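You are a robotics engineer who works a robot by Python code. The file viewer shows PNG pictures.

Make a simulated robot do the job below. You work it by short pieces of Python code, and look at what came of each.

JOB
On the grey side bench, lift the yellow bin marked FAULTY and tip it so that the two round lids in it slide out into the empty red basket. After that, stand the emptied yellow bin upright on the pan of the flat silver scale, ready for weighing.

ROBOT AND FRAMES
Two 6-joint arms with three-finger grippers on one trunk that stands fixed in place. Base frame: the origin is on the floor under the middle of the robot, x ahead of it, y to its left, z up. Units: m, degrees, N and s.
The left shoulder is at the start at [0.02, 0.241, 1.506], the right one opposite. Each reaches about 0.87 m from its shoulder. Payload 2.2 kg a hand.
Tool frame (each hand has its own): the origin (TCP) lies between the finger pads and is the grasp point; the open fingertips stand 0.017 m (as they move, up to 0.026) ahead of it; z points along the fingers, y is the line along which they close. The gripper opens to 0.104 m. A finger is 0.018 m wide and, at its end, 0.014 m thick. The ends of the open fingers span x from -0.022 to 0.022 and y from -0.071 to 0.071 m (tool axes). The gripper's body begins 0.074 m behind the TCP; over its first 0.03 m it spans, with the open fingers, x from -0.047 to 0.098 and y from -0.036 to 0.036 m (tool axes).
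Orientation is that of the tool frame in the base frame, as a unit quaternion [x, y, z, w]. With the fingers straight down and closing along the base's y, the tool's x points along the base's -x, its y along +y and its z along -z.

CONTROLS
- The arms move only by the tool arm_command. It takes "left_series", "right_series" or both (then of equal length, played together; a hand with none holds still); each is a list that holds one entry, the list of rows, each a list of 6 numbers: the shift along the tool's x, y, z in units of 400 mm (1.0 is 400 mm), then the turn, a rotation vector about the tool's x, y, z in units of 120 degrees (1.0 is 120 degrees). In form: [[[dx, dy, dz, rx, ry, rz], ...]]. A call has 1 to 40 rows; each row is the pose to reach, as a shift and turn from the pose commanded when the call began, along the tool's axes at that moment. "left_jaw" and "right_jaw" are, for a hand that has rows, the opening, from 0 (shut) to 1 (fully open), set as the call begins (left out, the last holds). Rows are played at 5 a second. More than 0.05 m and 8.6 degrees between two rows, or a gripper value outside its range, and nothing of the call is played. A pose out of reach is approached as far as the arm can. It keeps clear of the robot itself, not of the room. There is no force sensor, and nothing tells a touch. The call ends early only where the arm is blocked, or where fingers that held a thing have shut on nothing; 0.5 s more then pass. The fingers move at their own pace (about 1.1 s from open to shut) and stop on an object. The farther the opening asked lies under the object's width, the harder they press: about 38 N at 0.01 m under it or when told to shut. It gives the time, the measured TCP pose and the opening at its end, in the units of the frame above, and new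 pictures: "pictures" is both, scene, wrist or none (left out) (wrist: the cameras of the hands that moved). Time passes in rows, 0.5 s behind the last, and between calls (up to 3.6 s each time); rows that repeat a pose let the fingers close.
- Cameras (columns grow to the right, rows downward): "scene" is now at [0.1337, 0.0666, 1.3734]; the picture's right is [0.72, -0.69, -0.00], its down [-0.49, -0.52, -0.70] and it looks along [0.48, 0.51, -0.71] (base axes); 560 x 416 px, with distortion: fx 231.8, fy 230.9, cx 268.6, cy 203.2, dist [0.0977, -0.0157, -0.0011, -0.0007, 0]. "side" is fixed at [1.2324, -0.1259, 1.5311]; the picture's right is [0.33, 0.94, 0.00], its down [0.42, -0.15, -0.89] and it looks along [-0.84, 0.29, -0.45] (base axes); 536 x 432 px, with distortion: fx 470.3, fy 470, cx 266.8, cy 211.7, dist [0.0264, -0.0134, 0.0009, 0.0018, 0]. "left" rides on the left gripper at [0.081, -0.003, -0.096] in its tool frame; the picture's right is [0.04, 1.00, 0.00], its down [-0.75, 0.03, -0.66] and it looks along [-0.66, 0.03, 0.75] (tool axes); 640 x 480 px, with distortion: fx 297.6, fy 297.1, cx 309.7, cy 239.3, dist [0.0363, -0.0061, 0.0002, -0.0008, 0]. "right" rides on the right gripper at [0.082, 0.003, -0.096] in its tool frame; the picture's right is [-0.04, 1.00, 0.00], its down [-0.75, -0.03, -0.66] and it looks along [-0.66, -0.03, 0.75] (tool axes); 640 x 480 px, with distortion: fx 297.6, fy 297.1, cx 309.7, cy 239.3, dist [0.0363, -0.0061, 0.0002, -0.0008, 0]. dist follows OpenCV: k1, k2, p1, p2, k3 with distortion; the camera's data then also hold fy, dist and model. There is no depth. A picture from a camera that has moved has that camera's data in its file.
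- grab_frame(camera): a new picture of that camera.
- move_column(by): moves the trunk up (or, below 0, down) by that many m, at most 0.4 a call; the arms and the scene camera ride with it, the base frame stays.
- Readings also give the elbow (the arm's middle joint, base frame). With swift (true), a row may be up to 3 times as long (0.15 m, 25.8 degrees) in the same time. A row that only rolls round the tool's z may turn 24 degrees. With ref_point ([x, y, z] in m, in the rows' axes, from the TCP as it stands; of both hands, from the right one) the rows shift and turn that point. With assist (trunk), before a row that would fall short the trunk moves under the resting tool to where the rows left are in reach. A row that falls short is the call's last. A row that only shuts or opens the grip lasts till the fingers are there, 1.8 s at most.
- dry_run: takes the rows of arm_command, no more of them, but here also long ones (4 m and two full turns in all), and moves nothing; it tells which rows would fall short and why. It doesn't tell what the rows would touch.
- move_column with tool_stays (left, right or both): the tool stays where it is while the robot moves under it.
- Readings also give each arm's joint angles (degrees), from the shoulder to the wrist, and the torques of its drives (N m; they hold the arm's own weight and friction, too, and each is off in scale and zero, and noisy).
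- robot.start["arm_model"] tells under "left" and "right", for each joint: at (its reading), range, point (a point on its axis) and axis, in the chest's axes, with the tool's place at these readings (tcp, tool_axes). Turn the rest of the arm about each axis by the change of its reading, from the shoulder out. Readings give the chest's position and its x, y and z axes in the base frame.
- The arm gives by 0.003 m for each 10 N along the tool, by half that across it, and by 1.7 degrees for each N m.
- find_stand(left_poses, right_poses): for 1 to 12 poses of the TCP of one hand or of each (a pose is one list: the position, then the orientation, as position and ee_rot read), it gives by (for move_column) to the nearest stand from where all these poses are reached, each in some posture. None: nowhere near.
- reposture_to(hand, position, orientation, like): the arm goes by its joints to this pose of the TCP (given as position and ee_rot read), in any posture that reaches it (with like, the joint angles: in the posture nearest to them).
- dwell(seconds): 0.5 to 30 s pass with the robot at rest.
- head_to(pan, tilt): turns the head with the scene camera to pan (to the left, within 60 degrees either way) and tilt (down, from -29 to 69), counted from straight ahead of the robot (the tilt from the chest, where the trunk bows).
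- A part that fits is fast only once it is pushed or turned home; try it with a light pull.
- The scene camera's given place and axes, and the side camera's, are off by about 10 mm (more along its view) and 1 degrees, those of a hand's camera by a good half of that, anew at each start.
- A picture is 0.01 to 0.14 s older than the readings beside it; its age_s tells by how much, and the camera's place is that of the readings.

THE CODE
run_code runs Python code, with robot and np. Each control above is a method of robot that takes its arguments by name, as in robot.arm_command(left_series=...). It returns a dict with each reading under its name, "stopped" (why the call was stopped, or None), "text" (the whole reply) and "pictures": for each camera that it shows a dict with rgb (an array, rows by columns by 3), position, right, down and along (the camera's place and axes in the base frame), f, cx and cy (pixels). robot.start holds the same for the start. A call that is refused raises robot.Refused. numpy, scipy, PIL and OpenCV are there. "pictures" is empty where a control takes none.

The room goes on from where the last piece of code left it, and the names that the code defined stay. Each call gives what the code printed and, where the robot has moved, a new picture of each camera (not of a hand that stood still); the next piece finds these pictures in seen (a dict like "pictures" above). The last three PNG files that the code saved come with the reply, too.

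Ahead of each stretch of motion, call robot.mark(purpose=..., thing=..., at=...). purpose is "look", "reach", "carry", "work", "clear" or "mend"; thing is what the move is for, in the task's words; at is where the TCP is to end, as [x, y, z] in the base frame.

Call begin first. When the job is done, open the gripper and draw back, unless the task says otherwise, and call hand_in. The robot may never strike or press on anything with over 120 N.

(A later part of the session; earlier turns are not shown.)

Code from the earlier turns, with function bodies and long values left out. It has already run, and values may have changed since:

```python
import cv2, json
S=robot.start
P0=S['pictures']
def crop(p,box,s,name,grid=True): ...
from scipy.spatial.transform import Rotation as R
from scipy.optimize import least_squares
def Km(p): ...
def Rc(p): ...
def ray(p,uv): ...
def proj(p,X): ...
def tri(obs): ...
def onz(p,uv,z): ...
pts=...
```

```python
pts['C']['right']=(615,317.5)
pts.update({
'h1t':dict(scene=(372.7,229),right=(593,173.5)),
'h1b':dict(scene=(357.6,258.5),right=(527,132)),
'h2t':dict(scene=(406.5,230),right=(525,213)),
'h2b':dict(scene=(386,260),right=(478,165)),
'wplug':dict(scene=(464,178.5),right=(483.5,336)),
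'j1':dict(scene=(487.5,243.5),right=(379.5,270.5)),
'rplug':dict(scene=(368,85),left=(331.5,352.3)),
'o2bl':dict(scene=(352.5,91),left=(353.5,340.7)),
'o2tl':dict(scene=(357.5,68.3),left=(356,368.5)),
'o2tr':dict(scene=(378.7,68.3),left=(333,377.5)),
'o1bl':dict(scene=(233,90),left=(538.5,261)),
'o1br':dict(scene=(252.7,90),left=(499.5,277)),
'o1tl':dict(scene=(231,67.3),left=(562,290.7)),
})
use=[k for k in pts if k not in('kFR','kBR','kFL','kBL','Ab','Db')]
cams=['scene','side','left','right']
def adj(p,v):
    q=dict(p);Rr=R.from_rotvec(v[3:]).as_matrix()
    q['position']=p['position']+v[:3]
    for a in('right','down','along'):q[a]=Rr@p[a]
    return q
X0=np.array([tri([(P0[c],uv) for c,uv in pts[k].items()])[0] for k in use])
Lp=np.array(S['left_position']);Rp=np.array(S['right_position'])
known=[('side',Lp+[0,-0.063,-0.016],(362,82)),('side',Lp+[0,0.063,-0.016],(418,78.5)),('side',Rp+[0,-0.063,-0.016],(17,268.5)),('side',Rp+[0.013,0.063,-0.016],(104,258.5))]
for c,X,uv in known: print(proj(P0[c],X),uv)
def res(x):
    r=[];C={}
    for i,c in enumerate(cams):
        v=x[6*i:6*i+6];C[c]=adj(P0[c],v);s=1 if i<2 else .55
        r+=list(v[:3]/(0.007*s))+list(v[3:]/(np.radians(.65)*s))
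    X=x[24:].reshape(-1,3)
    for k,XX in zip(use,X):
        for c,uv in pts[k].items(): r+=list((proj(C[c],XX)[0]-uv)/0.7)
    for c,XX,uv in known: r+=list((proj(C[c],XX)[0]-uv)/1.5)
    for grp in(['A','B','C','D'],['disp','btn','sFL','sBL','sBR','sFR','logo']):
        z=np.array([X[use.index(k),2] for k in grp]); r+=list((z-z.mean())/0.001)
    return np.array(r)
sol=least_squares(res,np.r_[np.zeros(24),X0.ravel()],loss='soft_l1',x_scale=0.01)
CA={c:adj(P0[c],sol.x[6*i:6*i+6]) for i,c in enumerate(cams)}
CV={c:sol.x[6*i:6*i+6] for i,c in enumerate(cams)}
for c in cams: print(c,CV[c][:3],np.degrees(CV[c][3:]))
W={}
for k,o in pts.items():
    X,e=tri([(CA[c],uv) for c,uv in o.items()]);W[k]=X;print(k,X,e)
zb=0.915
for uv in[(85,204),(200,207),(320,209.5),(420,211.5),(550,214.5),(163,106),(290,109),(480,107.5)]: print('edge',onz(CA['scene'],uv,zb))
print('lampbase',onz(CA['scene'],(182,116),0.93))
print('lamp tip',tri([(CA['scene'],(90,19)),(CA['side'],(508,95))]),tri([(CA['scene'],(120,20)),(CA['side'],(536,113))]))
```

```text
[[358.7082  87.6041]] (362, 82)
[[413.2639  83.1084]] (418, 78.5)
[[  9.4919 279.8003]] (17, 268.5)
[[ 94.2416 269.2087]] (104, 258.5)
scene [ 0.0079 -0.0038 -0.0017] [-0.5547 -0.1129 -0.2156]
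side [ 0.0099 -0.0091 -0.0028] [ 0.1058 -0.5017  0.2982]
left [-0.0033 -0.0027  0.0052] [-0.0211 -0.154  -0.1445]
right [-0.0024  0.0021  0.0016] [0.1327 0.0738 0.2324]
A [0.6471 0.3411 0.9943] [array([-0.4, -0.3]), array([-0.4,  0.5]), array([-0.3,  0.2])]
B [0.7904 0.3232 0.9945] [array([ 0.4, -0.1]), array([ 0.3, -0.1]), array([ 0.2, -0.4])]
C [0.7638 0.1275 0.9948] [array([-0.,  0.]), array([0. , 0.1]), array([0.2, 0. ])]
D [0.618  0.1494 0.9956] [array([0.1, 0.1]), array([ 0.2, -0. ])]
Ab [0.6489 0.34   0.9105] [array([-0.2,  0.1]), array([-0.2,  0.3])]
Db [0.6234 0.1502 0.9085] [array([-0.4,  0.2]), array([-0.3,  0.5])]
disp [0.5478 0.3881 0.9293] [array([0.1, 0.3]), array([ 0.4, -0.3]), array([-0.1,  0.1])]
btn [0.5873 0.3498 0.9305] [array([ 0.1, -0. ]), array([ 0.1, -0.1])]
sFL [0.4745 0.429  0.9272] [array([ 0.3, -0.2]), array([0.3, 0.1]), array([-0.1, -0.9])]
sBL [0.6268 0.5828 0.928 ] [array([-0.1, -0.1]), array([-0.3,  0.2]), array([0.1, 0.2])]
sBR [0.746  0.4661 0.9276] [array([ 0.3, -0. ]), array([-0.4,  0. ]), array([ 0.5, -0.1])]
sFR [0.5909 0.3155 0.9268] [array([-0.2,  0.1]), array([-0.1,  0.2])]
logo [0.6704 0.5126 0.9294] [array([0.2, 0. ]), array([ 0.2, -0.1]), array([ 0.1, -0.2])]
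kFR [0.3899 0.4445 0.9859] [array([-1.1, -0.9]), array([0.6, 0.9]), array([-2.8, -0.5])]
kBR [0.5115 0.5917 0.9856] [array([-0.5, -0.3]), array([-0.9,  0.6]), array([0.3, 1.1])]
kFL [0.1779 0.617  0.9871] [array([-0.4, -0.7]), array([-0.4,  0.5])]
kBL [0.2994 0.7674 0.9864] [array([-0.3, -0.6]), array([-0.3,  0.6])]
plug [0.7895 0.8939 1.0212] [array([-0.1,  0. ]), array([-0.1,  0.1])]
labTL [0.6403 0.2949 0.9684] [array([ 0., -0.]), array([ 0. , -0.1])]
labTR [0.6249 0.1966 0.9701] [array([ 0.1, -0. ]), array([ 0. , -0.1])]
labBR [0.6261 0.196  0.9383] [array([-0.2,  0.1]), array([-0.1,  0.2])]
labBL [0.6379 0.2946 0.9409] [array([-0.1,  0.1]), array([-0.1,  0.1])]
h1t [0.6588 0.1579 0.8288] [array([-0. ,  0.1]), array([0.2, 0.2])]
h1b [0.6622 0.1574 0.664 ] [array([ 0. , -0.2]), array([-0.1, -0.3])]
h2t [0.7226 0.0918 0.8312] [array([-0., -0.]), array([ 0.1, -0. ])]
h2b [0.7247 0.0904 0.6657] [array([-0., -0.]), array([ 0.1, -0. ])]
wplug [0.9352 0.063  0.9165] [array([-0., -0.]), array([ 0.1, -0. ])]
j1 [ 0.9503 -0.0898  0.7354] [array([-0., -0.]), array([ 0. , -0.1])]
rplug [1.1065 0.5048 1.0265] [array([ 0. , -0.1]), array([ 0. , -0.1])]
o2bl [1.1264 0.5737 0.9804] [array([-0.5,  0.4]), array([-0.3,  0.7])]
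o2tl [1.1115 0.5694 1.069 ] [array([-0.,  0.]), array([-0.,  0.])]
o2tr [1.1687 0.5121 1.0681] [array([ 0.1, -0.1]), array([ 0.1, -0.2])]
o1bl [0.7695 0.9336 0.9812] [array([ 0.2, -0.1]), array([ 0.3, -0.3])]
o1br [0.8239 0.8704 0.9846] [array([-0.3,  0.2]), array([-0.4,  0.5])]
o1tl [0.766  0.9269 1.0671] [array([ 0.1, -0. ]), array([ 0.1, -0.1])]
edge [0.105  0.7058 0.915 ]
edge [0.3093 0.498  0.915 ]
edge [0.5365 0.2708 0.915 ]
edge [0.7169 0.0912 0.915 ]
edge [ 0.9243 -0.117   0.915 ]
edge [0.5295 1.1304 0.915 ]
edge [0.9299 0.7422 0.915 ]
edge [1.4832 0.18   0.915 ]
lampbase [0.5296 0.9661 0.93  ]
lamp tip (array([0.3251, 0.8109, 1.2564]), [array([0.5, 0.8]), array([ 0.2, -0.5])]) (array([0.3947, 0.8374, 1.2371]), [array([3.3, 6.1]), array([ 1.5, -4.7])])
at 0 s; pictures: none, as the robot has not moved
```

```python
U=np.array([.7071,.7071,0]);V=np.array([-.7071,.7071,0]);Z=np.array([0,0,1.])
for uv in[(150,275),(85,410)]:
    X=onz(CA['scene'],uv,0);print('wall',X,X@U,X@V)
AM=S['arm_model']['left']
at=np.array(AM['at']);PT=np.array(AM['point']);AX=np.array(AM['axis']);RG=np.array(AM['range'])
T0=np.eye(4);T0[:3,:3]=R.from_matrix(np.array(AM['tool_axes']).T).as_matrix();T0[:3,3]=AM['tcp']
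JI=[0,1,3,4,5,6]
def rot(a,t):
    K=np.array([[0,-a[2],a[1]],[a[2],0,-a[0]],[-a[1],a[0],0]]);return np.eye(3)+np.sin(t)*K+(1-np.cos(t))*K@K
def fk(q,cz=1.5058,full=False):
    T=np.eye(4);T[:3,3]=[0.0015,-0.0005,cz];ps=[]
    for j,qq in zip(JI,q):
        ps.append(T[:3,:3]@PT[j]+T[:3,3])
        M=np.eye(4);M[:3,:3]=rot(AX[j]/np.linalg.norm(AX[j]),np.radians(qq-at[j]));M[:3,3]=PT[j]-M[:3,:3]@PT[j];T=T@M
    T=T@T0
    return (T,np.array(ps)) if full else T
lo,hi=RG[JI,0],RG[JI,1]
def ik(T,q0,cz):
    def f(q):
        F=fk(q,cz);return np.r_[(F[:3,3]-T[:3,3]),0.2*R.from_matrix(F[:3,:3]@T[:3,:3].T).as_rotvec()]
    s=least_squares(f,np.clip(q0,lo+.01,hi-.01),bounds=(lo,hi),x_scale=50,max_nfev=60)
    return s.x,np.linalg.norm(s.fun)
def ikall(T,cz,n=14):
    rng=np.random.default_rng(0);out=[]
    for i in range(n):
        q,e=ik(T,rng.uniform(lo,hi),cz)
        if e<1e-3 and not any(np.abs(q-o).max()<2 for o in out): out.append(q)
    return out
def mk(Rm,p):
    T=np.eye(4);T[:3,:3]=Rm;T[:3,3]=p;return T
def Rz(d):return rot(Z,np.radians(d))
def Rx(d):return rot([1,0,0],np.radians(d))
def Ry(d):return rot([0,1,0],np.radians(d))
bc=np.mean([W[k] for k in 'ABCD'],0)
ey=(W['A']+W['B']-W['C']-W['D'])/2;ex=(W['B']+W['C']-W['A']-W['D'])/2
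print(bc,np.linalg.norm(ex),np.linalg.norm(ey),np.degrees(np.arctan2(ex[1],ex[0])),np.degrees(np.arctan2(ey[1],ey[0]))-90)
sc=np.mean([W[k] for k in('sFL','sBL','sBR','sFR')],0);d=(W['sBL']+W['sBR']-W['sFL']-W['sFR'])/2;print('scale',sc,np.linalg.norm(d),np.degrees(np.arctan2(d[1],d[0])))
kc=np.mean([W[k] for k in('kFL','kBL','kBR','kFR')],0);d=(W['kBL']+W['kFL']-W['kBR']-W['kFR'])/2;print('basket',kc,np.linalg.norm(d),np.degrees(np.arctan2(d[1],d[0])))
# bin frame: origin rim centre
BW,BL,BH=0.146,0.196,0.085
B0=mk(Rz(-8),bc)
Rdown=np.diag([-1.,1,-1])
def grasp(side,lean,flip,dep=0.02,xo=0):
    return mk(Ry(-lean)@Rdown@Rz(180*flip),[xo,side*(BL/2-0.002),-dep])
def pourpose(side,a,yaw=50.5):
    # lip on wall opposite to the grasp
    Rb=Rz(yaw)@Rx(side*a);dirv=Rz(yaw)@np.array([0,-side,0.])
    lip=np.array([0,-side*BL/2,0]);h=1.012+BH*max(np.cos(np.radians(a)),0)
    Lw=kc-0.03*dirv;Lw=np.array([Lw[0],Lw[1],h])
    return mk(Rb,Lw-Rb@lip)
import time
t=time.time()
for side in(-1,1):
  for lean in(35,55):
    for flip in(0,1):
      cz=1.40
      G=grasp(side,lean,flip)
      for q in ikall(B0@G,cz,10):
        print('side',side,'lean',lean,'flip',flip,np.round(q))
        seq=[mk(Rz(10),[.62,.37,1.1]),mk(Rz(30),[.53,.46,1.1])]+[pourpose(side,a) for a in(0,30,60,90,115,135)]
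        for B in seq:
            q,e=ik(B@G,q,cz);print('     ',np.round(q),round(e,3))
print(time.time()-t)
```

```text
wall [0.1139 1.0751 0.    ] 0.8407312626093862 0.6796528827689297
wall [-0.3221  0.6714  0.    ] 0.246989272437852 0.7025498196488924
[0.7048 0.2353 0.9948] 0.14588782272839995 0.195696095249412 -7.859067299251281 -8.179085483597063
scale [0.6096 0.4484 0.9274] 0.21634267316861344 44.72563550047914
basket [0.3447 0.6052 0.9862] 0.27437667049887776 140.60816859179624
side -1 lean 35 flip 0 [ 38.  -9.  56.  -5. -60.  -4.]
      [ 32.   2.  88.  -4. -85.   9.] 0.0
      [ 25.  13.  98.  -4. -91.  27.] 0.0
      [ 19.  25. 102.  -2. -98.  47.] 0.0
      [  7.  58. 116.  36. -74.  83.] 0.0
      [-22.  90. 120.   5. -40. 157.] 0.071
      [-24.  64. 123. -34. -55. 172.] 0.156
      [-24.  50. 129. -47. -70. 172.] 0.239
      [-24.  41. 132. -54. -77. 172.] 0.305
side -1 lean 55 flip 0 [ 27.  -9.  65.  -2. -38.  -7.]
      [ 20.   1.  96.  -8. -62.  10.] 0.0
      [ 14.  10. 104. -17. -70.  30.] 0.0
      [ 10.  18. 106. -24. -81.  49.] 0.0
      [  4.  42. 121.   2. -76.  83.] 0.0
      [-28.  90. 127. -12. -62. 171.] 0.029
      [-24.  60. 127. -37. -68. 172.] 0.11
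      [-20.  47. 130. -46. -80. 172.] 0.195
      [-19.  39. 132. -51. -87. 172.] 0.264
side 1 lean 35 flip 0 [  46.   10.   42. -162.   55.  161.]
      [  32.   32.   77. -148.   78.  172.] 0.043
      [   8.   60.   79. -107.   59.  172.] 0.118
      [-54.  90.  40. -23.  54. 151.] 0.149
      [  19.   76.   56. -137.  104.  172.] 0.18
      [   8.   73.   91. -164.  115.  172.] 0.144
      [  -6.   79.  112. -164.  115.  172.] 0.134
      [ -21.   94.  125. -164.  115.  172.] 0.172
      [ -64.  135.  111. -164.  115.  172.] 0.196
side 1 lean 35 flip 0 [ 46.  10.  42.  18. -55. -19.]
      [ 27.  31.  86.  25. -79.   7.] 0.0
      [  4.  55. 104.  33. -75.  42.] 0.0
      [-44.  90.  88.  43. -61.  87.] 0.151
      [-26.  90.  97.  41. -99.  66.] 0.121
      [ -26.   94.  110.   34. -115.   58.] 0.048
      [ -59.  136.  108.   62. -107.   76.] 0.0
      [ -66.  147.  106.   64. -112.   64.] 0.053
      [ -66.  147.  110.   49. -115.   45.] 0.121
side 1 lean 35 flip 1 [  46.   10.   42. -162.   55.  -19.]
      [  27.   31.   86. -155.   79.    7.] 0.0
      [   4.   55.  104. -147.   75.   42.] 0.0
      [ -44.   90.   88. -136.   61.   87.] 0.151
      [ -26.   90.   97. -139.   99.   66.] 0.121
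      [ -26.   94.  110. -146.  115.   58.] 0.048
      [ -59.  136.  108. -118.  107.   76.] 0.0
      [ -66.  147.  106. -116.  112.   64.] 0.053
      [ -66.  147.  110. -131.  115.   45.] 0.121
side 1 lean 35 flip 1 [ 46.  10.  42.  18. -55. 161.]
      [ 32.  31.  77.  32. -78. 172.] 0.042
      [  8.  59.  79.  73. -60. 172.] 0.118
      [-54.  90.  41. 156. -54. 152.] 0.149
      [  19.   76.   56.   43. -104.  172.] 0.18
      [   7.   54.   95.  -27. -115.  172.] 0.123
      [   0.   43.  107.  -54. -115.  165.] 0.009
      [  9.  24.  92. -88. -99. 151.] 0.0
      [  12.   17.   74. -109.  -93.  152.] 0.0
side 1 lean 55 flip 0 [  34.   12.   53. -149.   36.  154.]
      [  17.   37.   84. -137.   47.  172.] 0.048
      [-56. 124. 110.   1. -50. 146.] 0.0
      [-66.  80.  98. -29. -72. 147.] 0.113
      [ -52.   90.  109.    4. -101.  102.] 0.128
      [ -35.   90.  117.   10. -115.   63.] 0.075
      [ -52.  117.  121.   27. -115.   66.] 0.001
      [ -66.  145.  114.   48. -112.   63.] 0.023
      [ -66.  147.  115.   39. -111.   42.] 0.078
side 1 lean 55 flip 0 [ 34.  12.  53.  31. -36. -26.]
      [ 14.  33.  94.  22. -54.  14.] 0.0
      [ -9.  56. 110.  10. -58.  59.] 0.0
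      [-66.  80.  98. -29. -72. 147.] 0.113
      [ -52.   90.  109.    4. -101.  102.] 0.128
      [ -35.   90.  117.   10. -115.   63.] 0.075
      [ -52.  117.  121.   27. -115.   66.] 0.001
      [ -66.  145.  114.   48. -112.   63.] 0.023
      [ -66.  147.  115.   39. -111.   42.] 0.078
side 1 lean 55 flip 1 [  34.   12.   53. -149.   36.  -26.]
      [  14.   33.   94. -158.   54.   14.] 0.0
      [  -9.   59.  110. -164.   57.   59.] 0.011
      [ -66.  100.  101. -164.   76.  139.] 0.139
      [ -51.   95.  109. -164.  100.  101.] 0.13
      [ -37.   95.  117. -164.  114.   67.] 0.075
      [ -52.  117.  121. -153.  115.   66.] 0.001
      [ -66.  145.  114. -132.  112.   63.] 0.023
      [ -66.  147.  115. -141.  111.   42.] 0.078
side 1 lean 55 flip 1 [ 34.  12.  53.  31. -36. 154.]
      [ 17.  37.  84.  43. -47. 172.] 0.048
      [-58. 118. 109. 164.  49. 152.] 0.03
      [-66.  80.  98. 151.  72. 147.] 0.113
      [-55.  81. 109. 164. 100. 102.] 0.133
      [-29.  73. 116. 164. 115.  46.] 0.084
      [-20.  63. 121. 149. 113.   4.] 0.0
      [ -4.  31. 108. 107.  89. -33.] 0.0
      [  0.  20.  95.  86.  77. -39.] 0.0
6.057931184768677
at 0 s; pictures: none, as the robot has not moved
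```

```python
Tz,psz=fk(np.zeros(6),0,True)
print(Tz,psz)
SH=psz[1].copy();EL=psz[2]-SH;WR=psz[4]-SH;TL=np.linalg.norm(Tz[:3,3]-psz[4])
# axes at zero
def axes0():
    T=np.eye(3);o=[]
    for j in JI:
        o.append(T@AX[j]);T=T@rot(AX[j]/np.linalg.norm(AX[j]),np.radians(-at[j]))
    return np.array(o)
print(axes0(),EL,WR,TL)
```

```text
[[-1.      0.0001  0.0006  0.0214]
 [ 0.0001  1.      0.0002  0.2406]
 [-0.0006  0.0002 -1.     -0.8719]
 [ 0.      0.      0.      1.    ]] [[ 0.021   0.1695  0.0003]
 [ 0.021   0.2405  0.0003]
 [ 0.0515  0.2406 -0.3429]
 [ 0.0211  0.2405 -0.4443]
 [ 0.0213  0.2406 -0.6597]
 [ 0.0212  0.2406 -0.7147]]
[[ 0.     -1.     -0.0001]
 [ 1.     -0.      0.0004]
 [-0.0001 -1.     -0.0002]
 [-0.0004 -0.0002  1.    ]
 [-0.0001 -1.     -0.0002]
 [-0.0006 -0.0002  1.    ]] [ 0.0305  0.0001 -0.3432] [ 0.0003  0.0001 -0.66  ] 0.21220009637269266
at 0 s; pictures: none, as the robot has not moved
```

```python
import math
e_=np.array([.0305,0,-.3432]);f_=np.array([-.0302,0,-.3168]);le,lf=np.linalg.norm(e_),np.linalg.norm(f_)
a0=math.degrees(math.atan2(e_[0],-e_[2])-math.atan2(f_[0],-f_[2]))
def wrap(a):return (a+180)%360-180
def aik(T,cz,b2=0,b6=-1):
    w=T[:3,3]-TL*T[:3,2]-np.array([.021,.2405,cz]);d=np.linalg.norm(w)
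    c=(d*d-le*le-lf*lf)/(2*le*lf)
    if abs(c)>1:return None
    q4=math.degrees(math.acos(c))+a0;w0=e_+Ry(-q4)@f_
    s=w[1]/-w0[2]
    if abs(s)>1:return None
    q2=math.degrees(math.asin(s))
    if b2:q2=180-q2
    w1=Rx(q2)@w0
    q1=wrap(math.degrees(math.atan2(w[0],-w[2])-math.atan2(w1[0],-w1[2])))
    M=(Ry(-q1)@Rx(q2)@Ry(-q4)).T@T[:3,:3]@Rdown
    b=math.acos(np.clip(M[2,2],-1,1));a=math.degrees(math.atan2(M[1,2],M[0,2]));g=math.degrees(math.atan2(M[2,1],-M[2,0]))
    if b6<0:return np.array([q1,q2,q4,a,-math.degrees(b),g])
    return np.array([q1,q2,q4,wrap(a+180),math.degrees(b),wrap(g+180)])
print(aik(fk(at[JI]),1.5058,1,-1))
def marg(q): return min(np.min(q-lo),np.min(hi-q),abs(q[1]-90)-10,q[2]-20,abs(q[4])-5)
def grasp2(wall,lean,flip,dep=0.02,xo=0):
    # wall: 0 CD(-y), 1 BC(+x), 2 AB(+y), 3 AD(-x)
    h=(BL if wall%2==0 else BW)/2-0.002
    return mk(Rz(90*wall),[0,0,0])@mk(Ry(-lean)@Rdown@Rz(180*flip),[xo,-h,-dep])
def pour2(lipw,a,pd,back=0.03):
    h=(BL if lipw%2==0 else BW)/2
    dl=Rz(90*lipw)@np.array([0,-1.,0]);yaw=pd-(90*lipw-90);dv=Rz(pd)[:,0]
    Rb=rot(np.cross(Z,dv),np.radians(a))@Rz(yaw)
    Lw=kc-back*dv;Lw=np.array([Lw[0],Lw[1],1.012+BH*max(np.cos(np.radians(a)),0)])
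    return mk(Rb,Lw-Rb@(dl*h)),wrap(yaw)
out=[]
for wall in range(4):
 for lean in range(-75,76,15):
  for flip in(0,1):
   G=grasp2(wall,lean,flip)
   for b6 in(-1,1):
    for cz in(1.2,1.3,1.4,1.5):
     q=aik(B0@G,cz,0,b6)
     if q is None or marg(q)<3:continue
     for lipw in range(4):
      if lipw==wall:continue
      for pd in(140.5,-39.5,50.5,-129.5):
       Bp,yaw=pour2(lipw,0,pd)
       seq=[mk(Rz(-8+wrap(yaw+8)*s),(bc+[0,0,.1])*(1-s)+Bp[:3,3]*s) for s in np.linspace(0,1,6)]+[pour2(lipw,a,pd)[0] for a in range(15,136,15)]
       qs=[q];ok=True
       for B in seq:
        qq=aik(B@G,cz,0,b6)
        if qq is None or np.abs(qq-qs[-1]).max()>70 or marg(qq)<-8:ok=False;break
        qs.append(qq)
       if ok:
        Te=seq[-1]@G
        out.append((min(map(marg,qs)),wall,lean,flip,b6,cz,lipw,pd,np.round(qs[0]),np.round(qs[-1]),np.round(Te[:3,3]-TL*Te[:3,2],2)))
out.sort(key=lambda o:-o[0])
for o in out[:70]:print(round(o[0]),*o[1:])
```

```text
[-20.2156 135.6406 111.2696 127.2757 -55.5173  17.9412]
8 0 30 0 -1 1.3 3 -129.5 [ 44. -10.  65.  -6. -80.  -3.] [  11.   28.   55. -142.  -98.  148.] [0.38 0.5  0.87]
6 0 45 0 -1 1.2 3 -129.5 [ 41. -11.  83.  -6. -80.  -5.] [  14.   35.   63. -146.  -98.  145.] [0.41 0.54 0.87]
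2 3 30 0 -1 1.3 2 -129.5 [  63.   10.   30.   34. -101. -103.] [   2.   31.   67. -138.  -95.  144.] [0.35 0.5  0.89]
-1 0 60 0 -1 1.2 3 -129.5 [ 33. -12.  90.  -4. -63.  -8.] [  28.   35.   43. -156. -116.  153.] [0.45 0.58 0.87]
-2 0 15 0 -1 1.3 3 -129.5 [ 58.  -9.  44.  -5. -87.  -1.] [  -0.   28.   74. -131.  -82.  138.] [0.35 0.46 0.89]
-2 3 0 0 -1 1.4 2 -129.5 [ 55.   0.  34.   0. -88. -98.] [  -8.   24.   76. -124.  -78.  138.] [0.29 0.42 0.95]
-4 0 30 0 -1 1.2 3 -129.5 [ 51. -10.  71.  -6. -93.  -3.] [   4.   36.   79. -133.  -84.  136.] [0.38 0.5  0.87]
-5 0 45 0 -1 1.3 3 -129.5 [ 34. -10.  76.  -5. -66.  -6.] [  28.   28.   25. -152. -120.  158.] [0.41 0.54 0.87]
-7 3 15 0 -1 1.3 2 -129.5 [  58.    6.   44.   18. -104.  -99.] [  -7.   32.   83. -126.  -82.  134.] [0.32 0.46 0.91]
at 0 s; pictures: none, as the robot has not moved
```

```python
def marg(q): return min(np.min(q-lo),np.min(hi-q),abs(q[1]-90)-8,q[2]-20,abs(q[4])-5)
t=time.time();out=[]
PP={(l,pd):[pour2(l,a,pd)[0] for a in range(0,136,15)] for l in range(4) for pd in np.arange(-174.5,180,15)}
for wall in range(4):
 for lean in range(-90,91,15):
  for flip in(0,1):
   G=grasp2(wall,lean,flip)
   gs=[(cz,b6,aik(B0@G,cz,0,b6)) for cz in(1.1,1.2,1.3,1.4,1.5) for b6 in(-1,1)]
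   gs=[g for g in gs if g[2] is not None and marg(g[2])>-5]
   if not gs:continue
   for (l,pd),seq in PP.items():
    if l==wall:continue
    Te=seq[-1]@G;wr=Te[:3,3]-TL*Te[:3,2]
    if wr[2]<1.04 and wr@U>0.50:continue
    for b2,b6 in((0,-1),(0,1)):
     best=None
     for cz in(1.0,1.1,1.2,1.3,1.4,1.47,1.54):
      qs=[]
      for B in seq:
       qq=aik(B@G,cz,b2,b6)
       if qq is None or (qs and np.abs(qq-qs[-1]).max()>60) or marg(qq)<0:qs=None;break
       qs.append(qq)
      if qs:
       m=min(map(marg,qs))
       if best is None or m>best[0]:best=(m,wall,lean,flip,b6,cz,l,pd,np.round(qs[0]),np.round(qs[-1]),np.round(wr,2))
     if best:out.append(best)
print(time.time()-t,len(out))
for o in out:
    if o[0]>4:print(round(o[0]),*o[1:])
```

```text
1.9744725227355957 95
12 0 30 1 -1 1.54 2 170.5 [  40.   22.   43.  -11.  -73. -110.] [ -26.   35.   63. -125.  -84.  111.] [0.11 0.54 1.03]
7 0 45 1 -1 1.47 2 -174.5 [ 52.  22.  27. -32. -75. -94.] [-34.  37.  98. -94. -85.  71.] [0.16 0.44 1.06]
17 0 45 1 -1 1.54 2 155.5 [  22.   16.   70.  -25.  -71. -114.] [ -31.   40.   69. -119.  -76.  118.] [0.1  0.55 1.06]
25 0 45 1 -1 1.54 2 170.5 [  36.   18.   45.  -30.  -70. -101.] [ -30.   34.   77. -109.  -78.   98.] [0.12 0.49 1.06]
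14 0 60 0 1 1.4 2 -174.5 [ 48.  20.  42. 134.  83. -96.] [-36.  48. 118. 110. 100.  54.] [0.19 0.41 1.09]
11 0 60 0 1 1.54 2 155.5 [  19.   12.   67.  133.   63. -102.] [-36.  41.  83.  82.  71. 102.] [0.12 0.51 1.09]
19 0 60 0 1 1.54 2 170.5 [ 36.  14.  39. 128.  65. -87.] [-32.  34.  89.  88.  77.  84.] [0.15 0.45 1.09]
15 0 60 1 -1 1.4 2 -174.5 [ 48.  20.  42. -46. -83. -96.] [ -36.   48.  118.  -70. -100.   54.] [0.19 0.41 1.09]
20 0 60 1 -1 1.54 2 140.5 [   6.   12.   85.  -41.  -56. -114.] [ -36.   46.   74. -112.  -67.  122.] [0.1  0.57 1.09]
26 0 60 1 -1 1.54 2 155.5 [  19.   12.   67.  -47.  -63. -102.] [-36.  41.  83. -98. -71. 102.] [0.12 0.51 1.09]
23 0 60 1 -1 1.47 2 170.5 [  32.   16.   58.  -45.  -75. -100.] [-41.  46. 104. -79. -84.  76.] [0.15 0.45 1.09]
8 0 75 0 1 1.4 2 -174.5 [ 49.  17.  31. 115.  79. -84.] [-28.  46. 121. 120. 107.  46.] [0.23 0.39 1.12]
7 0 75 0 1 1.54 2 110.5 [-22.  15. 101. 117.  23. -97.] [-33.  54.  63.  49.  59. 152.] [0.11 0.66 1.12]
16 0 75 0 1 1.54 2 125.5 [ -9.  10.  92. 116.  36. -98.] [-41.  54.  78.  76.  59. 126.] [0.1  0.59 1.12]
22 0 75 0 1 1.54 2 140.5 [  4.   8.  78. 112.  48. -93.] [-42.  50.  89.  93.  64. 104.] [0.11 0.53 1.12]
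28 0 75 0 1 1.54 2 155.5 [ 19.   9.  58. 109.  59. -84.] [-38.  42.  95. 103.  71.  86.] [0.14 0.47 1.12]
25 0 75 0 1 1.47 2 170.5 [ 32.  13.  49. 114.  71. -87.] [-37.  46. 111. 117.  90.  66.] [0.18 0.42 1.12]
8 0 75 1 -1 1.4 2 -174.5 [ 49.  17.  31. -65. -79. -84.] [ -28.   46.  121.  -60. -107.   46.] [0.23 0.39 1.12]
7 0 75 1 -1 1.54 2 110.5 [-22.  15. 101. -63. -23. -97.] [ -33.   54.   63. -131.  -59.  152.] [0.11 0.66 1.12]
16 0 75 1 -1 1.54 2 125.5 [ -9.  10.  92. -64. -36. -98.] [ -41.   54.   78. -104.  -59.  126.] [0.1  0.59 1.12]
22 0 75 1 -1 1.54 2 140.5 [  4.   8.  78. -68. -48. -93.] [-42.  50.  89. -87. -64. 104.] [0.11 0.53 1.12]
28 0 75 1 -1 1.54 2 155.5 [ 19.   9.  58. -71. -59. -84.] [-38.  42.  95. -77. -71.  86.] [0.14 0.47 1.12]
25 0 75 1 -1 1.47 2 170.5 [ 32.  13.  49. -66. -71. -87.] [-37.  46. 111. -63. -90.  66.] [0.18 0.42 1.12]
9 0 90 0 1 1.54 2 110.5 [-20.  12.  89.  60.  28. -43.] [-47.  63.  81.  83.  51. 128.] [0.11 0.62 1.16]
16 0 90 0 1 1.54 2 125.5 [ -7.   8.  80.  75.  38. -61.] [-49.  61.  92. 106.  58. 106.] [0.12 0.56 1.16]
21 0 90 0 1 1.54 2 140.5 [  7.   7.  65.  81.  50. -66.] [-45.  54. 100. 118.  67.  87.] [0.14 0.5  1.16]
18 0 90 0 1 1.54 2 155.5 [ 25.   7.  38.  83.  63. -60.] [-37.  45. 103. 123.  78.  72.] [0.17 0.45 1.16]
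9 0 90 0 1 1.47 2 170.5 [ 38.  11.  29.  91.  72. -67.] [-32.  47. 116. 132.  99.  58.] [0.22 0.41 1.16]
9 0 90 1 -1 1.54 2 110.5 [ -20.   12.   89. -120.  -28.  -43.] [-47.  63.  81. -97. -51. 128.] [0.11 0.62 1.16]
16 0 90 1 -1 1.54 2 125.5 [  -7.    8.   80. -105.  -38.  -61.] [-49.  61.  92. -74. -58. 106.] [0.12 0.56 1.16]
21 0 90 1 -1 1.54 2 140.5 [  7.   7.  65. -99. -50. -66.] [-45.  54. 100. -62. -67.  87.] [0.14 0.5  1.16]
18 0 90 1 -1 1.54 2 155.5 [ 25.   7.  38. -97. -63. -60.] [-37.  45. 103. -57. -78.  72.] [0.17 0.45 1.16]
9 0 90 1 -1 1.47 2 170.5 [ 38.  11.  29. -89. -72. -67.] [-32.  47. 116. -48. -99.  58.] [0.22 0.41 1.16]
14 2 -90 0 1 1.54 0 -9.5 [-40.  32.  91. 116.  83. 129.] [  7.  18.  77. 107.  77. -40.] [0.4  0.38 1.16]
5 2 -90 0 1 1.54 0 5.5 [-32.  22.  94. 115.  96. 119.] [ 19.  18.  61. 107.  87. -36.] [0.46 0.4  1.16]
7 2 -90 0 1 1.0 0 50.5 [ 42.  18. 125.  53. 107.   1.] [ 86.  29.  37.  79. 108. -81.] [0.57 0.54 1.16]
14 2 -90 1 -1 1.54 0 -9.5 [-40.  32.  91. -64. -83. 129.] [  7.  18.  77. -73. -77. -40.] [0.4  0.38 1.16]
5 2 -90 1 -1 1.54 0 5.5 [-32.  22.  94. -65. -96. 119.] [ 19.  18.  61. -73. -87. -36.] [0.46 0.4  1.16]
7 2 -90 1 -1 1.0 0 50.5 [  42.   18.  125. -127. -107.    1.] [  86.   29.   37. -101. -108.  -81.] [0.57 0.54 1.16]
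13 3 -90 0 1 1.54 1 -39.5 [-38.  43.  75.  97.  57. 153.] [-18.  27.  92. 105.  53. -25.] [0.25 0.4  1.13]
20 3 -90 0 1 1.54 1 -24.5 [-37.  37.  85. 110.  69. 135.] [ -8.  22.  86. 106.  65. -32.] [0.31 0.39 1.13]
23 3 -90 0 1 1.54 1 -9.5 [-32.  29.  89. 114.  82. 123.] [  2.  19.  76. 107.  76. -34.] [0.37 0.39 1.13]
13 3 -90 0 1 1.54 1 5.5 [-24.  21.  89. 114.  95. 115.] [ 13.  18.  62. 107.  87. -32.] [0.42 0.4  1.13]
13 3 -90 1 -1 1.54 1 -39.5 [-38.  43.  75. -83. -57. 153.] [-18.  27.  92. -75. -53. -25.] [0.25 0.4  1.13]
20 3 -90 1 -1 1.54 1 -24.5 [-37.  37.  85. -70. -69. 135.] [ -8.  22.  86. -74. -65. -32.] [0.31 0.39 1.13]
23 3 -90 1 -1 1.54 1 -9.5 [-32.  29.  89. -66. -82. 123.] [  2.  19.  76. -73. -76. -34.] [0.37 0.39 1.13]
13 3 -90 1 -1 1.54 1 5.5 [-24.  21.  89. -66. -95. 115.] [ 13.  18.  62. -73. -87. -32.] [0.42 0.4  1.13]
7 3 -75 0 1 1.54 1 -39.5 [-49.  55.  87. 122.  52. 143.] [ -9.  20.  80.  88.  64. -17.] [0.29 0.39 1.09]
16 3 -75 0 1 1.54 1 -24.5 [-46.  48.  96. 133.  67. 129.] [  1.  17.  71.  91.  75. -22.] [0.35 0.38 1.09]
13 3 -75 0 1 1.54 1 -9.5 [-39.  38. 101. 136.  81. 118.] [ 13.  16.  56.  94.  86. -23.] [0.41 0.39 1.09]
7 3 -75 1 -1 1.54 1 -39.5 [-49.  55.  87. -58. -52. 143.] [ -9.  20.  80. -92. -64. -17.] [0.29 0.39 1.09]
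16 3 -75 1 -1 1.54 1 -24.5 [-46.  48.  96. -47. -67. 129.] [  1.  17.  71. -89. -75. -22.] [0.35 0.38 1.09]
13 3 -75 1 -1 1.54 1 -9.5 [-39.  38. 101. -44. -81. 118.] [ 13.  16.  56. -86. -86. -23.] [0.41 0.39 1.09]
6 3 -60 1 -1 1.54 1 -24.5 [-56.  65. 104. -23. -64. 133.] [ 13.  14.  48. -99. -89. -11.] [0.39 0.38 1.05]
9 3 0 0 -1 1.47 2 -144.5 [ 41.  41.  46.  30. -94.   9.] [  -7.   23.   59. -137.  -83.  163.] [0.24 0.45 0.95]
11 3 15 1 -1 1.54 1 -174.5 [  46.   31.   31.    7.  -76. -108.] [  -9.   29.   40. -139.  -93.  110.] [0.15 0.53 0.98]
20 3 30 1 -1 1.54 1 -174.5 [  40.   27.   40.   -9.  -77. -100.] [ -14.   26.   56. -124.  -84.   99.] [0.17 0.48 1.  ]
12 3 30 1 -1 1.47 1 -159.5 [ 51.  31.  32. -11. -84. -93.] [ -20.   28.   80. -110.  -84.   71.] [0.21 0.44 1.  ]
24 3 30 1 -1 1.54 1 170.5 [  28.   26.   61.   -5.  -80. -110.] [ -14.   30.   48. -134.  -85.  117.] [0.14 0.53 1.  ]
5 3 45 0 1 1.3 1 -144.5 [ 66.  33.  29. 147. 101. -91.] [-14.  36. 112.  93.  99.  25.] [0.3  0.39 1.02]
28 3 45 1 -1 1.47 1 -174.5 [ 35.  25.  56. -24. -87. -99.] [ -25.   31.   87. -100.  -80.   75.] [0.2  0.44 1.02]
19 3 45 1 -1 1.4 1 -159.5 [ 48.  29.  44. -26. -94. -94.] [-22.  32. 100. -91. -89.  51.] [0.24 0.41 1.02]
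9 3 45 1 -1 1.3 1 -144.5 [  66.   33.   29.  -33. -101.  -91.] [-14.  36. 112. -87. -99.  25.] [0.3  0.39 1.02]
27 3 45 1 -1 1.54 1 155.5 [  13.   21.   80.  -20.  -73. -113.] [ -20.   33.   58. -128.  -75.  121.] [0.13 0.54 1.02]
36 3 45 1 -1 1.54 1 170.5 [  25.   21.   63.  -24.  -76. -103.] [ -20.   29.   65. -117.  -76.  103.] [0.16 0.48 1.02]
at 0 s; pictures: none, as the robot has not moved
```

```python
def binpose(lipw,a,yaw,Lw):
    h=(BL if lipw%2==0 else BW)/2
    dl=Rz(90*lipw)@np.array([0,-1.,0]);Rb=Rz(yaw)@rot(np.cross(Z,dl),np.radians(a))
    return mk(Rb,Lw-Rb@(dl*h))
def lippos(B,lipw):
    h=(BL if lipw%2==0 else BW)/2
    return B[:3,3]+B[:3,:3]@Rz(90*lipw)@np.array([0,-h,0])
def track(seq,G,cz,b6,q0=None,mm=0):
    qs=[] if q0 is None else [q0]
    for B in seq:
        qq=aik(B@G,cz,0,b6)
        if qq is None or (qs and np.abs(qq-qs[-1]).max()>60) or marg(qq)<mm:return None
        qs.append(qq)
    return qs
t=time.time();out=[]
for wall in range(4):
 for lean in range(-75,76,15):
  for flip in(0,1):
   G=grasp2(wall,lean,flip)
   for b6 in(-1,1):
    gs=[(cz,aik(B0@G,cz,0,b6)) for cz in np.arange(1.1,1.55,.04)]
    gs=[(marg(q),cz,q) for cz,q in gs if q is not None and marg(q)>0]
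    if not gs:continue
    g=max(gs,key=lambda g:g[0])
    for (l,pd),seq in PP.items():
     if l==wall:continue
     Te=seq[-1]@G;wr=Te[:3,3]-TL*Te[:3,2]
     if wr[2]<1.04 and wr@U>0.52:continue
     best=None
     for cz in(1.1,1.2,1.3,1.4,1.47,1.54):
      if not track(seq[4:],G,cz,b6):continue
      for i0 in(0,2,3,4):
       yaw=pd-(90*l-90);dy=wrap(yaw+8)
       for dyy in(dy,dy-360*np.sign(dy)):
        if abs(dyy)>200:continue
        L0=lippos(B0,l)+[0,0,np.clip(cz-g[1],.05,.15)];L1=lippos(seq[i0],l)
        tr=[binpose(l,15*i0*s*s,-8+dyy*s,L0+(L1-L0)*s+[0,0,.05*np.sin(np.pi*s)]) for s in np.linspace(0,1,8)]
        q1=track(tr[:4],G,min(cz,g[1]+.15),b6,g[2])
        if not q1:continue
        qs=track(tr[3:]+seq[i0:],G,cz,b6,q1[-1])
        if qs:
         m=min(map(marg,q1+qs))
         if best is None or m>best[0]+1:best=(m,wall,lean,flip,b6,round(g[1],2),cz,l,pd,15*i0,dyy,np.round(g[2]),np.round(qs[-1]),np.round(wr,2))
     if best:out.append(best)
print(time.time()-t,len(out))
for o in out:
    if o[0]>3:print(round(o[0]),*o[1:])
for lean in(55,60,65,70,75,80):
    print(lean,[ (None if q is None else np.round(q)) for q in [aik(B0@grasp2(0,lean,1),cz) for cz in(1.40,1.44,1.48)]])
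```

```text
[ 40.  11.  45.  25. -43. 157.] [ 17.  19.  73. -71. -90.  89.] [0.46 0.4  1.08]
9 2 -45 0 -1 1.42 1.4 1 -69.5 45 -61.5 [ 40.  11.  45.  25. -43. 157.] [ 30.  20.  53. -72. -98.  95.] [0.51 0.43 1.08]
11 2 -45 1 -1 1.22 1.4 1 -84.5 45 -76.5 [ 45.  14.  73.  20. -74. -12.] [ 17.  19.  73. -71. -90. -91.] [0.46 0.4  1.08]
9 2 -45 1 -1 1.22 1.4 1 -69.5 45 -61.5 [ 45.  14.  73.  20. -74. -12.] [ 30.  20.  53. -72. -98. -85.] [0.51 0.43 1.08]
9 2 -45 1 1 1.46 1.54 0 -144.5 45 -46.5 [  43.   10.   31. -150.   33.  149.] [-25.  42.  55.  19.  91. -92.] [0.1  0.61 1.06]
4 3 -75 0 -1 1.22 1.54 1 -99.5 60 -91.5 [ 54. -19.  36. -86. -97. -89.] [ -33.   43.   77. -142.  -53. -124.] [0.13 0.54 1.09]
4 3 -75 0 -1 1.22 1.54 1 -84.5 30 -76.5 [ 54. -19.  36. -86. -97. -89.] [ -31.   38.   84. -124.  -47. -147.] [0.15 0.49 1.09]
4 3 -75 0 1 1.22 1.54 1 -99.5 60 -91.5 [ 54. -19.  36.  94.  97.  91.] [-33.  43.  77.  38.  53.  56.] [0.13 0.54 1.09]
4 3 -75 0 1 1.22 1.54 1 -84.5 45 -76.5 [ 54. -19.  36.  94.  97.  91.] [-31.  38.  84.  56.  47.  33.] [0.15 0.49 1.09]
4 3 -75 0 1 1.22 1.54 1 -69.5 30 -61.5 [ 54. -19.  36.  94.  97.  91.] [-26.  31.  87.  72.  48.  11.] [0.19 0.44 1.09]
4 3 -75 0 1 1.22 1.54 1 -54.5 60 -46.5 [ 54. -19.  36.  94.  97.  91.] [-18.  25.  86.  83.  54.  -6.] [0.23 0.41 1.09]
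4 3 -75 0 1 1.22 1.54 1 -39.5 0 -31.5 [ 54. -19.  36.  94.  97.  91.] [ -9.  20.  80.  88.  64. -17.] [0.29 0.39 1.09]
4 3 -75 0 1 1.22 1.54 1 -24.5 0 -16.5 [ 54. -19.  36.  94.  97.  91.] [  1.  17.  71.  91.  75. -22.] [0.35 0.38 1.09]
4 3 -75 0 1 1.22 1.54 1 -9.5 0 -1.5 [ 54. -19.  36.  94.  97.  91.] [ 13.  16.  56.  94.  86. -23.] [0.41 0.39 1.09]
4 3 -75 1 -1 1.22 1.54 1 -99.5 60 -91.5 [ 54. -19.  36. -86. -97.  91.] [ -33.   43.   77. -142.  -53.   56.] [0.13 0.54 1.09]
4 3 -75 1 -1 1.22 1.54 1 -84.5 45 -76.5 [ 54. -19.  36. -86. -97.  91.] [ -31.   38.   84. -124.  -47.   33.] [0.15 0.49 1.09]
4 3 -75 1 -1 1.22 1.54 1 -69.5 30 -61.5 [ 54. -19.  36. -86. -97.  91.] [ -26.   31.   87. -108.  -48.   11.] [0.19 0.44 1.09]
4 3 -75 1 -1 1.22 1.54 1 -54.5 60 -46.5 [ 54. -19.  36. -86. -97.  91.] [-18.  25.  86. -97. -54.  -6.] [0.23 0.41 1.09]
4 3 -75 1 -1 1.22 1.54 1 -39.5 0 -31.5 [ 54. -19.  36. -86. -97.  91.] [ -9.  20.  80. -92. -64. -17.] [0.29 0.39 1.09]
4 3 -75 1 -1 1.22 1.47 1 -24.5 60 -16.5 [ 54. -19.  36. -86. -97.  91.] [ -3.  21.  87. -81. -77. -36.] [0.35 0.38 1.09]
4 3 -75 1 -1 1.22 1.54 1 -9.5 0 -1.5 [ 54. -19.  36. -86. -97.  91.] [ 13.  16.  56. -86. -86. -23.] [0.41 0.39 1.09]
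4 3 -75 1 1 1.22 1.54 1 -99.5 45 -91.5 [ 54. -19.  36.  94.  97. -89.] [ -33.   43.   77.   38.   53. -124.] [0.13 0.54 1.09]
4 3 -75 1 1 1.22 1.54 1 -84.5 30 -76.5 [ 54. -19.  36.  94.  97. -89.] [ -31.   38.   84.   56.   47. -147.] [0.15 0.49 1.09]
5 3 -60 0 1 1.3 1.54 1 -39.5 60 -31.5 [ 54. -16.  31. 111.  93.  96.] [ 1. 16. 64. 78. 78. -9.] [0.33 0.38 1.05]
7 3 -60 0 1 1.3 1.54 1 -24.5 60 -16.5 [ 54. -16.  31. 111.  93.  96.] [ 13.  14.  48.  81.  89. -11.] [0.39 0.38 1.05]
7 3 -60 1 -1 1.3 1.54 1 -54.5 60 -46.5 [ 54. -16.  31. -69. -93.  96.] [  -9.   19.   73. -107.  -68.   -1.] [0.27 0.39 1.05]
7 3 -60 1 -1 1.3 1.54 1 -39.5 60 -31.5 [ 54. -16.  31. -69. -93.  96.] [   1.   16.   64. -102.  -78.   -9.] [0.33 0.38 1.05]
7 3 -60 1 -1 1.3 1.54 1 -24.5 45 -16.5 [ 54. -16.  31. -69. -93.  96.] [ 13.  14.  48. -99. -89. -11.] [0.39 0.38 1.05]
10 3 -45 1 -1 1.34 1.54 1 -54.5 60 -46.5 [ 52. -13.  36. -53. -91.  93.] [   3.   15.   55. -113.  -84.    6.] [0.32 0.38 1.02]
3 3 -45 1 -1 1.34 1.54 2 -114.5 60 -196.5 [ 52. -13.  36. -53. -91.  93.] [ -6.  16.  80. -81. -64. -72.] [0.31 0.36 1.1 ]
9 3 -45 1 -1 1.34 1.54 2 -99.5 60 -181.5 [ 52. -13.  36. -53. -91.  93.] [  5.  14.  68. -80. -76. -73.] [0.38 0.36 1.1 ]
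9 3 -45 1 -1 1.34 1.54 2 -84.5 60 -166.5 [ 52. -13.  36. -53. -91.  93.] [ 19.  14.  50. -78. -86. -69.] [0.44 0.38 1.1 ]
6 3 -30 0 -1 1.38 1.54 1 -84.5 60 -76.5 [ 52.  -9.  36. -36. -89. -90.] [  -4.   18.   55. -125.  -85. -150.] [0.26 0.41 1.  ]
4 3 -30 0 -1 1.38 1.54 1 -69.5 60 -61.5 [ 52.  -9.  36. -36. -89. -90.] [   6.   15.   45. -119.  -92. -159.] [0.31 0.39 1.  ]
3 3 -30 0 -1 1.38 1.54 2 -159.5 30 118.5 [ 52.  -9.  36. -36. -89. -90.] [ -25.   29.   75. -133.  -54.  169.] [0.15 0.46 1.04]
4 3 -30 0 -1 1.38 1.47 2 -144.5 45 133.5 [ 52.  -9.  36. -36. -89. -90.] [ -26.   29.   94. -104.  -53.  135.] [0.2  0.41 1.04]
6 3 -30 1 -1 1.38 1.54 1 -84.5 60 -76.5 [ 52.  -9.  36. -36. -89.  90.] [  -4.   18.   55. -125.  -85.   30.] [0.26 0.41 1.  ]
11 3 -30 1 -1 1.38 1.54 1 -69.5 60 -61.5 [ 52.  -9.  36. -36. -89.  90.] [   6.   15.   45. -119.  -92.   21.] [0.31 0.39 1.  ]
14 3 -30 1 -1 1.38 1.47 2 -114.5 45 -196.5 [ 52.  -9.  36. -36. -89.  90.] [ -7.  18.  83. -94. -69. -69.] [0.31 0.37 1.04]
14 3 -30 1 -1 1.38 1.47 2 -99.5 45 -181.5 [ 52.  -9.  36. -36. -89.  90.] [  4.  15.  71. -92. -80. -73.] [0.38 0.37 1.04]
13 3 -30 1 -1 1.38 1.47 2 -84.5 45 -166.5 [ 52.  -9.  36. -36. -89.  90.] [ 17.  15.  54. -90. -91. -72.] [0.44 0.38 1.04]
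3 3 -30 1 -1 1.38 1.4 2 -69.5 60 -151.5 [ 52.  -9.  36. -36. -89.  90.] [  26.   18.   53.  -87. -102.  -83.] [0.49 0.41 1.04]
4 3 -15 0 -1 1.38 1.54 1 -84.5 45 -76.5 [ 52.  -5.  41. -18. -92. -95.] [  10.   15.   36. -121. -100. -144.] [0.31 0.4  0.98]
8 3 -15 0 -1 1.38 1.54 2 -144.5 30 133.5 [ 52.  -5.  41. -18. -92. -95.] [  -8.   20.   55. -135.  -73.  164.] [0.22 0.43 0.99]
13 3 -15 0 -1 1.38 1.54 2 -129.5 30 148.5 [ 52.  -5.  41. -18. -92. -95.] [  -1.   16.   50. -126.  -77.  151.] [0.27 0.4  0.99]
14 3 -15 0 -1 1.38 1.54 2 -114.5 60 163.5 [ 52.  -5.  41. -18. -92. -95.] [  10.   14.   38. -119.  -85.  144.] [0.32 0.39 0.99]
8 3 -15 1 -1 1.38 1.54 1 -144.5 60 -136.5 [ 52.  -5.  41. -18. -92.  85.] [  -9.   29.   40. -147.  -94.   88.] [0.15 0.53 0.98]
8 3 -15 1 -1 1.38 1.54 1 -129.5 30 -121.5 [ 52.  -5.  41. -18. -92.  85.] [ -10.   25.   49. -139.  -89.   71.] [0.17 0.48 0.98]
11 3 -15 1 -1 1.38 1.54 1 -114.5 60 -106.5 [ 52.  -5.  41. -18. -92.  85.] [  -7.   21.   51. -132.  -89.   56.] [0.21 0.44 0.98]
9 3 -15 1 -1 1.38 1.54 1 -99.5 60 -91.5 [ 52.  -5.  41. -18. -92.  85.] [  -1.   17.   47. -126.  -93.   44.] [0.26 0.41 0.98]
6 3 -15 1 -1 1.38 1.54 1 -84.5 60 -76.5 [ 52.  -5.  41. -18. -92.  85.] [  10.   15.   36. -121. -100.   36.] [0.31 0.4  0.98]
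11 3 -15 1 -1 1.38 1.54 2 -114.5 45 -196.5 [ 52.  -5.  41. -18. -92.  85.] [  10.   14.   38. -119.  -85.  -36.] [0.32 0.39 0.99]
8 3 0 0 -1 1.38 1.47 2 -144.5 30 133.5 [ 54.   0.  38.   0. -93. -98.] [  -7.   23.   59. -137.  -83.  163.] [0.24 0.45 0.95]
12 3 0 0 -1 1.38 1.47 2 -129.5 45 148.5 [ 54.   0.  38.   0. -93. -98.] [  -0.   19.   53. -131.  -86.  150.] [0.29 0.42 0.95]
10 3 0 1 -1 1.38 1.54 1 -144.5 30 -136.5 [ 54.   0.  38.   0. -93.  82.] [  -8.   25.   46. -136.  -93.   83.] [0.18 0.48 0.98]
8 3 0 1 -1 1.38 1.54 1 -129.5 30 -121.5 [ 54.   0.  38.   0. -93.  82.] [  -6.   21.   48. -129.  -93.   68.] [0.21 0.44 0.98]
7 3 0 1 -1 1.38 1.54 1 -114.5 30 -106.5 [ 54.   0.  38.   0. -93.  82.] [   1.   17.   44. -124.  -98.   56.] [0.26 0.42 0.98]
5 3 0 1 -1 1.38 1.54 1 -99.5 30 -91.5 [ 54.   0.  38.   0. -93.  82.] [  12.   15.   31. -119. -106.   49.] [0.31 0.4  0.98]
55 [array([ 27.,  -9.,  65.,  -2., -38., 173.]), array([ 28.,  -8.,  57.,  -1., -30., 173.]), array([ 31.,  -7.,  45.,  -1., -21., 173.])]
60 [array([ 25.,  -9.,  65.,  -0., -31., 171.]), array([ 26.,  -8.,  56.,   1., -23., 171.]), array([ 30.,  -7.,  44.,   3., -14., 170.])]
65 [array([ 24.,  -8.,  65.,   2., -24., 169.]), array([ 25.,  -8.,  55.,   5., -16., 167.]), array([ 29.,  -7.,  41.,  14.,  -6., 158.])]
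70 [array([ 23.,  -8.,  63.,   7., -17., 165.]), array([ 25.,  -7.,  52.,  16.,  -8., 157.]), array([ 30.,  -7.,  37., 140.,  -4.,  33.])]
75 [array([ 22.,  -8.,  61.,  19.,  -9., 153.]), array([25., -7., 49., 97., -3., 75.]), array([ 31.,  -7.,  30., 167., -13.,   6.])]
80 [array([22., -8., 57., 86., -4., 87.]), array([ 26.,  -7.,  44., 158., -10.,  15.]), array([ 39.,  -6.,  11., 174., -29.,   0.])]
at 0 s; pictures: none, as the robot has not moved
```

```python
for o in out:
    if o[0]>2 and o[1] in(0,2):print(round(o[0]),*o[1:])
```

```text
4 0 30 0 -1 1.46 1.54 1 -144.5 60 -136.5 [ 44.  -8.  36.  -5. -51.  -2.] [ -20.   35.   54. -121.  -62.   -5.] [0.12 0.56 1.02]
2 0 30 0 -1 1.46 1.2 2 -114.5 45 163.5 [ 44.  -8.  36.  -5. -51.  -2.] [   2.   33.  119. -100.  -96.  166.] [0.35 0.36 1.03]
5 0 45 0 -1 1.5 1.54 1 -144.5 60 -136.5 [ 37.  -7.  35.  -4. -28.  -3.] [ -33.   43.   73. -100.  -47.  -19.] [0.11 0.56 1.08]
3 0 45 0 -1 1.5 1.2 2 -114.5 45 163.5 [ 37.  -7.  35.  -4. -28.  -3.] [  13.   28.  112. -106. -103.  166.] [0.4  0.36 1.06]
3 0 60 0 -1 1.42 1.47 1 155.5 60 163.5 [ 26.  -8.  61.   0. -27.  -9.] [  8.  57.  23. 147. -78.  65.] [0.19 0.78 1.13]
9 0 60 0 -1 1.42 1.1 2 -129.5 45 148.5 [ 26.  -8.  61.   0. -27.  -9.] [  26.   35.  121.  -95. -104.  153.] [0.38 0.36 1.09]
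2 0 60 0 -1 1.42 1.1 2 -114.5 60 163.5 [ 26.  -8.  61.   0. -27.  -9.] [  34.   29.  107. -110. -104.  154.] [0.44 0.38 1.09]
4 0 75 0 -1 1.34 1.1 2 -129.5 60 148.5 [ 21.  -9.  73.   7. -20. -16.] [  36.   32.  112. -102. -111.  153.] [0.42 0.37 1.12]
12 2 -75 0 -1 1.3 1.47 1 -54.5 60 -46.5 [ 27.  14.  70.  42. -26. 150.] [ 41.  26.  38. -38. -99. 105.] [0.53 0.51 1.18]
3 2 -75 1 -1 1.1 1.4 1 -69.5 60 -61.5 [ 38.  18.  89.  28. -53.  -8.] [  28.   28.   72.  -37. -106.  -94.] [0.5  0.46 1.18]
12 2 -75 1 -1 1.1 1.47 1 -54.5 60 -46.5 [ 38.  18.  89.  28. -53.  -8.] [ 41.  26.  38. -38. -99. -75.] [0.53 0.51 1.18]
12 2 -75 1 1 1.3 1.54 0 -114.5 60 -16.5 [  27.   14.   70. -138.   26.  150.] [ -42.   53.   82.   33.   61. -116.] [0.1  0.57 1.12]
12 2 -60 0 -1 1.42 1.47 1 -69.5 60 -61.5 [ 33.  12.  48.  42. -26. 143.] [ 30.  20.  49. -56. -95. 100.] [0.51 0.44 1.13]
3 2 -60 0 -1 1.42 1.4 1 -54.5 45 -46.5 [ 33.  12.  48.  42. -26. 143.] [  41.   24.   41.  -55. -106.   99.] [0.55 0.49 1.13]
15 2 -60 1 -1 1.1 1.47 1 -69.5 60 -61.5 [ 46.  17.  85.  24. -72.  -8.] [ 30.  20.  49. -56. -95. -80.] [0.51 0.44 1.13]
3 2 -60 1 -1 1.1 1.4 1 -54.5 45 -46.5 [ 46.  17.  85.  24. -72.  -8.] [  41.   24.   41.  -55. -106.  -81.] [0.55 0.49 1.13]
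11 2 -60 1 1 1.42 1.54 0 -129.5 60 -31.5 [  33.   12.   48. -138.   26.  143.] [ -34.   47.   69.   24.   76. -104.] [0.1  0.59 1.09]
9 2 -45 0 -1 1.42 1.4 1 -84.5 60 -76.5 [ 40.  11.  45.  25. -43. 157.] [ 17.  19.  73. -71. -90.  89.] [0.46 0.4  1.08]
9 2 -45 0 -1 1.42 1.4 1 -69.5 45 -61.5 [ 40.  11.  45.  25. -43. 157.] [ 30.  20.  53. -72. -98.  95.] [0.51 0.43 1.08]
11 2 -45 1 -1 1.22 1.4 1 -84.5 45 -76.5 [ 45.  14.  73.  20. -74. -12.] [ 17.  19.  73. -71. -90. -91.] [0.46 0.4  1.08]
9 2 -45 1 -1 1.22 1.4 1 -69.5 45 -61.5 [ 45.  14.  73.  20. -74. -12.] [ 30.  20.  53. -72. -98. -85.] [0.51 0.43 1.08]
2 2 -45 1 1 1.46 1.54 0 -159.5 60 -61.5 [  43.   10.   31. -150.   33.  149.] [ -8.  43.  27.   3. 113. -75.] [0.11 0.68 1.06]
9 2 -45 1 1 1.46 1.54 0 -144.5 45 -46.5 [  43.   10.   31. -150.   33.  149.] [-25.  42.  55.  19.  91. -92.] [0.1  0.61 1.06]
at 0 s; pictures: none, as the robot has not moved
```

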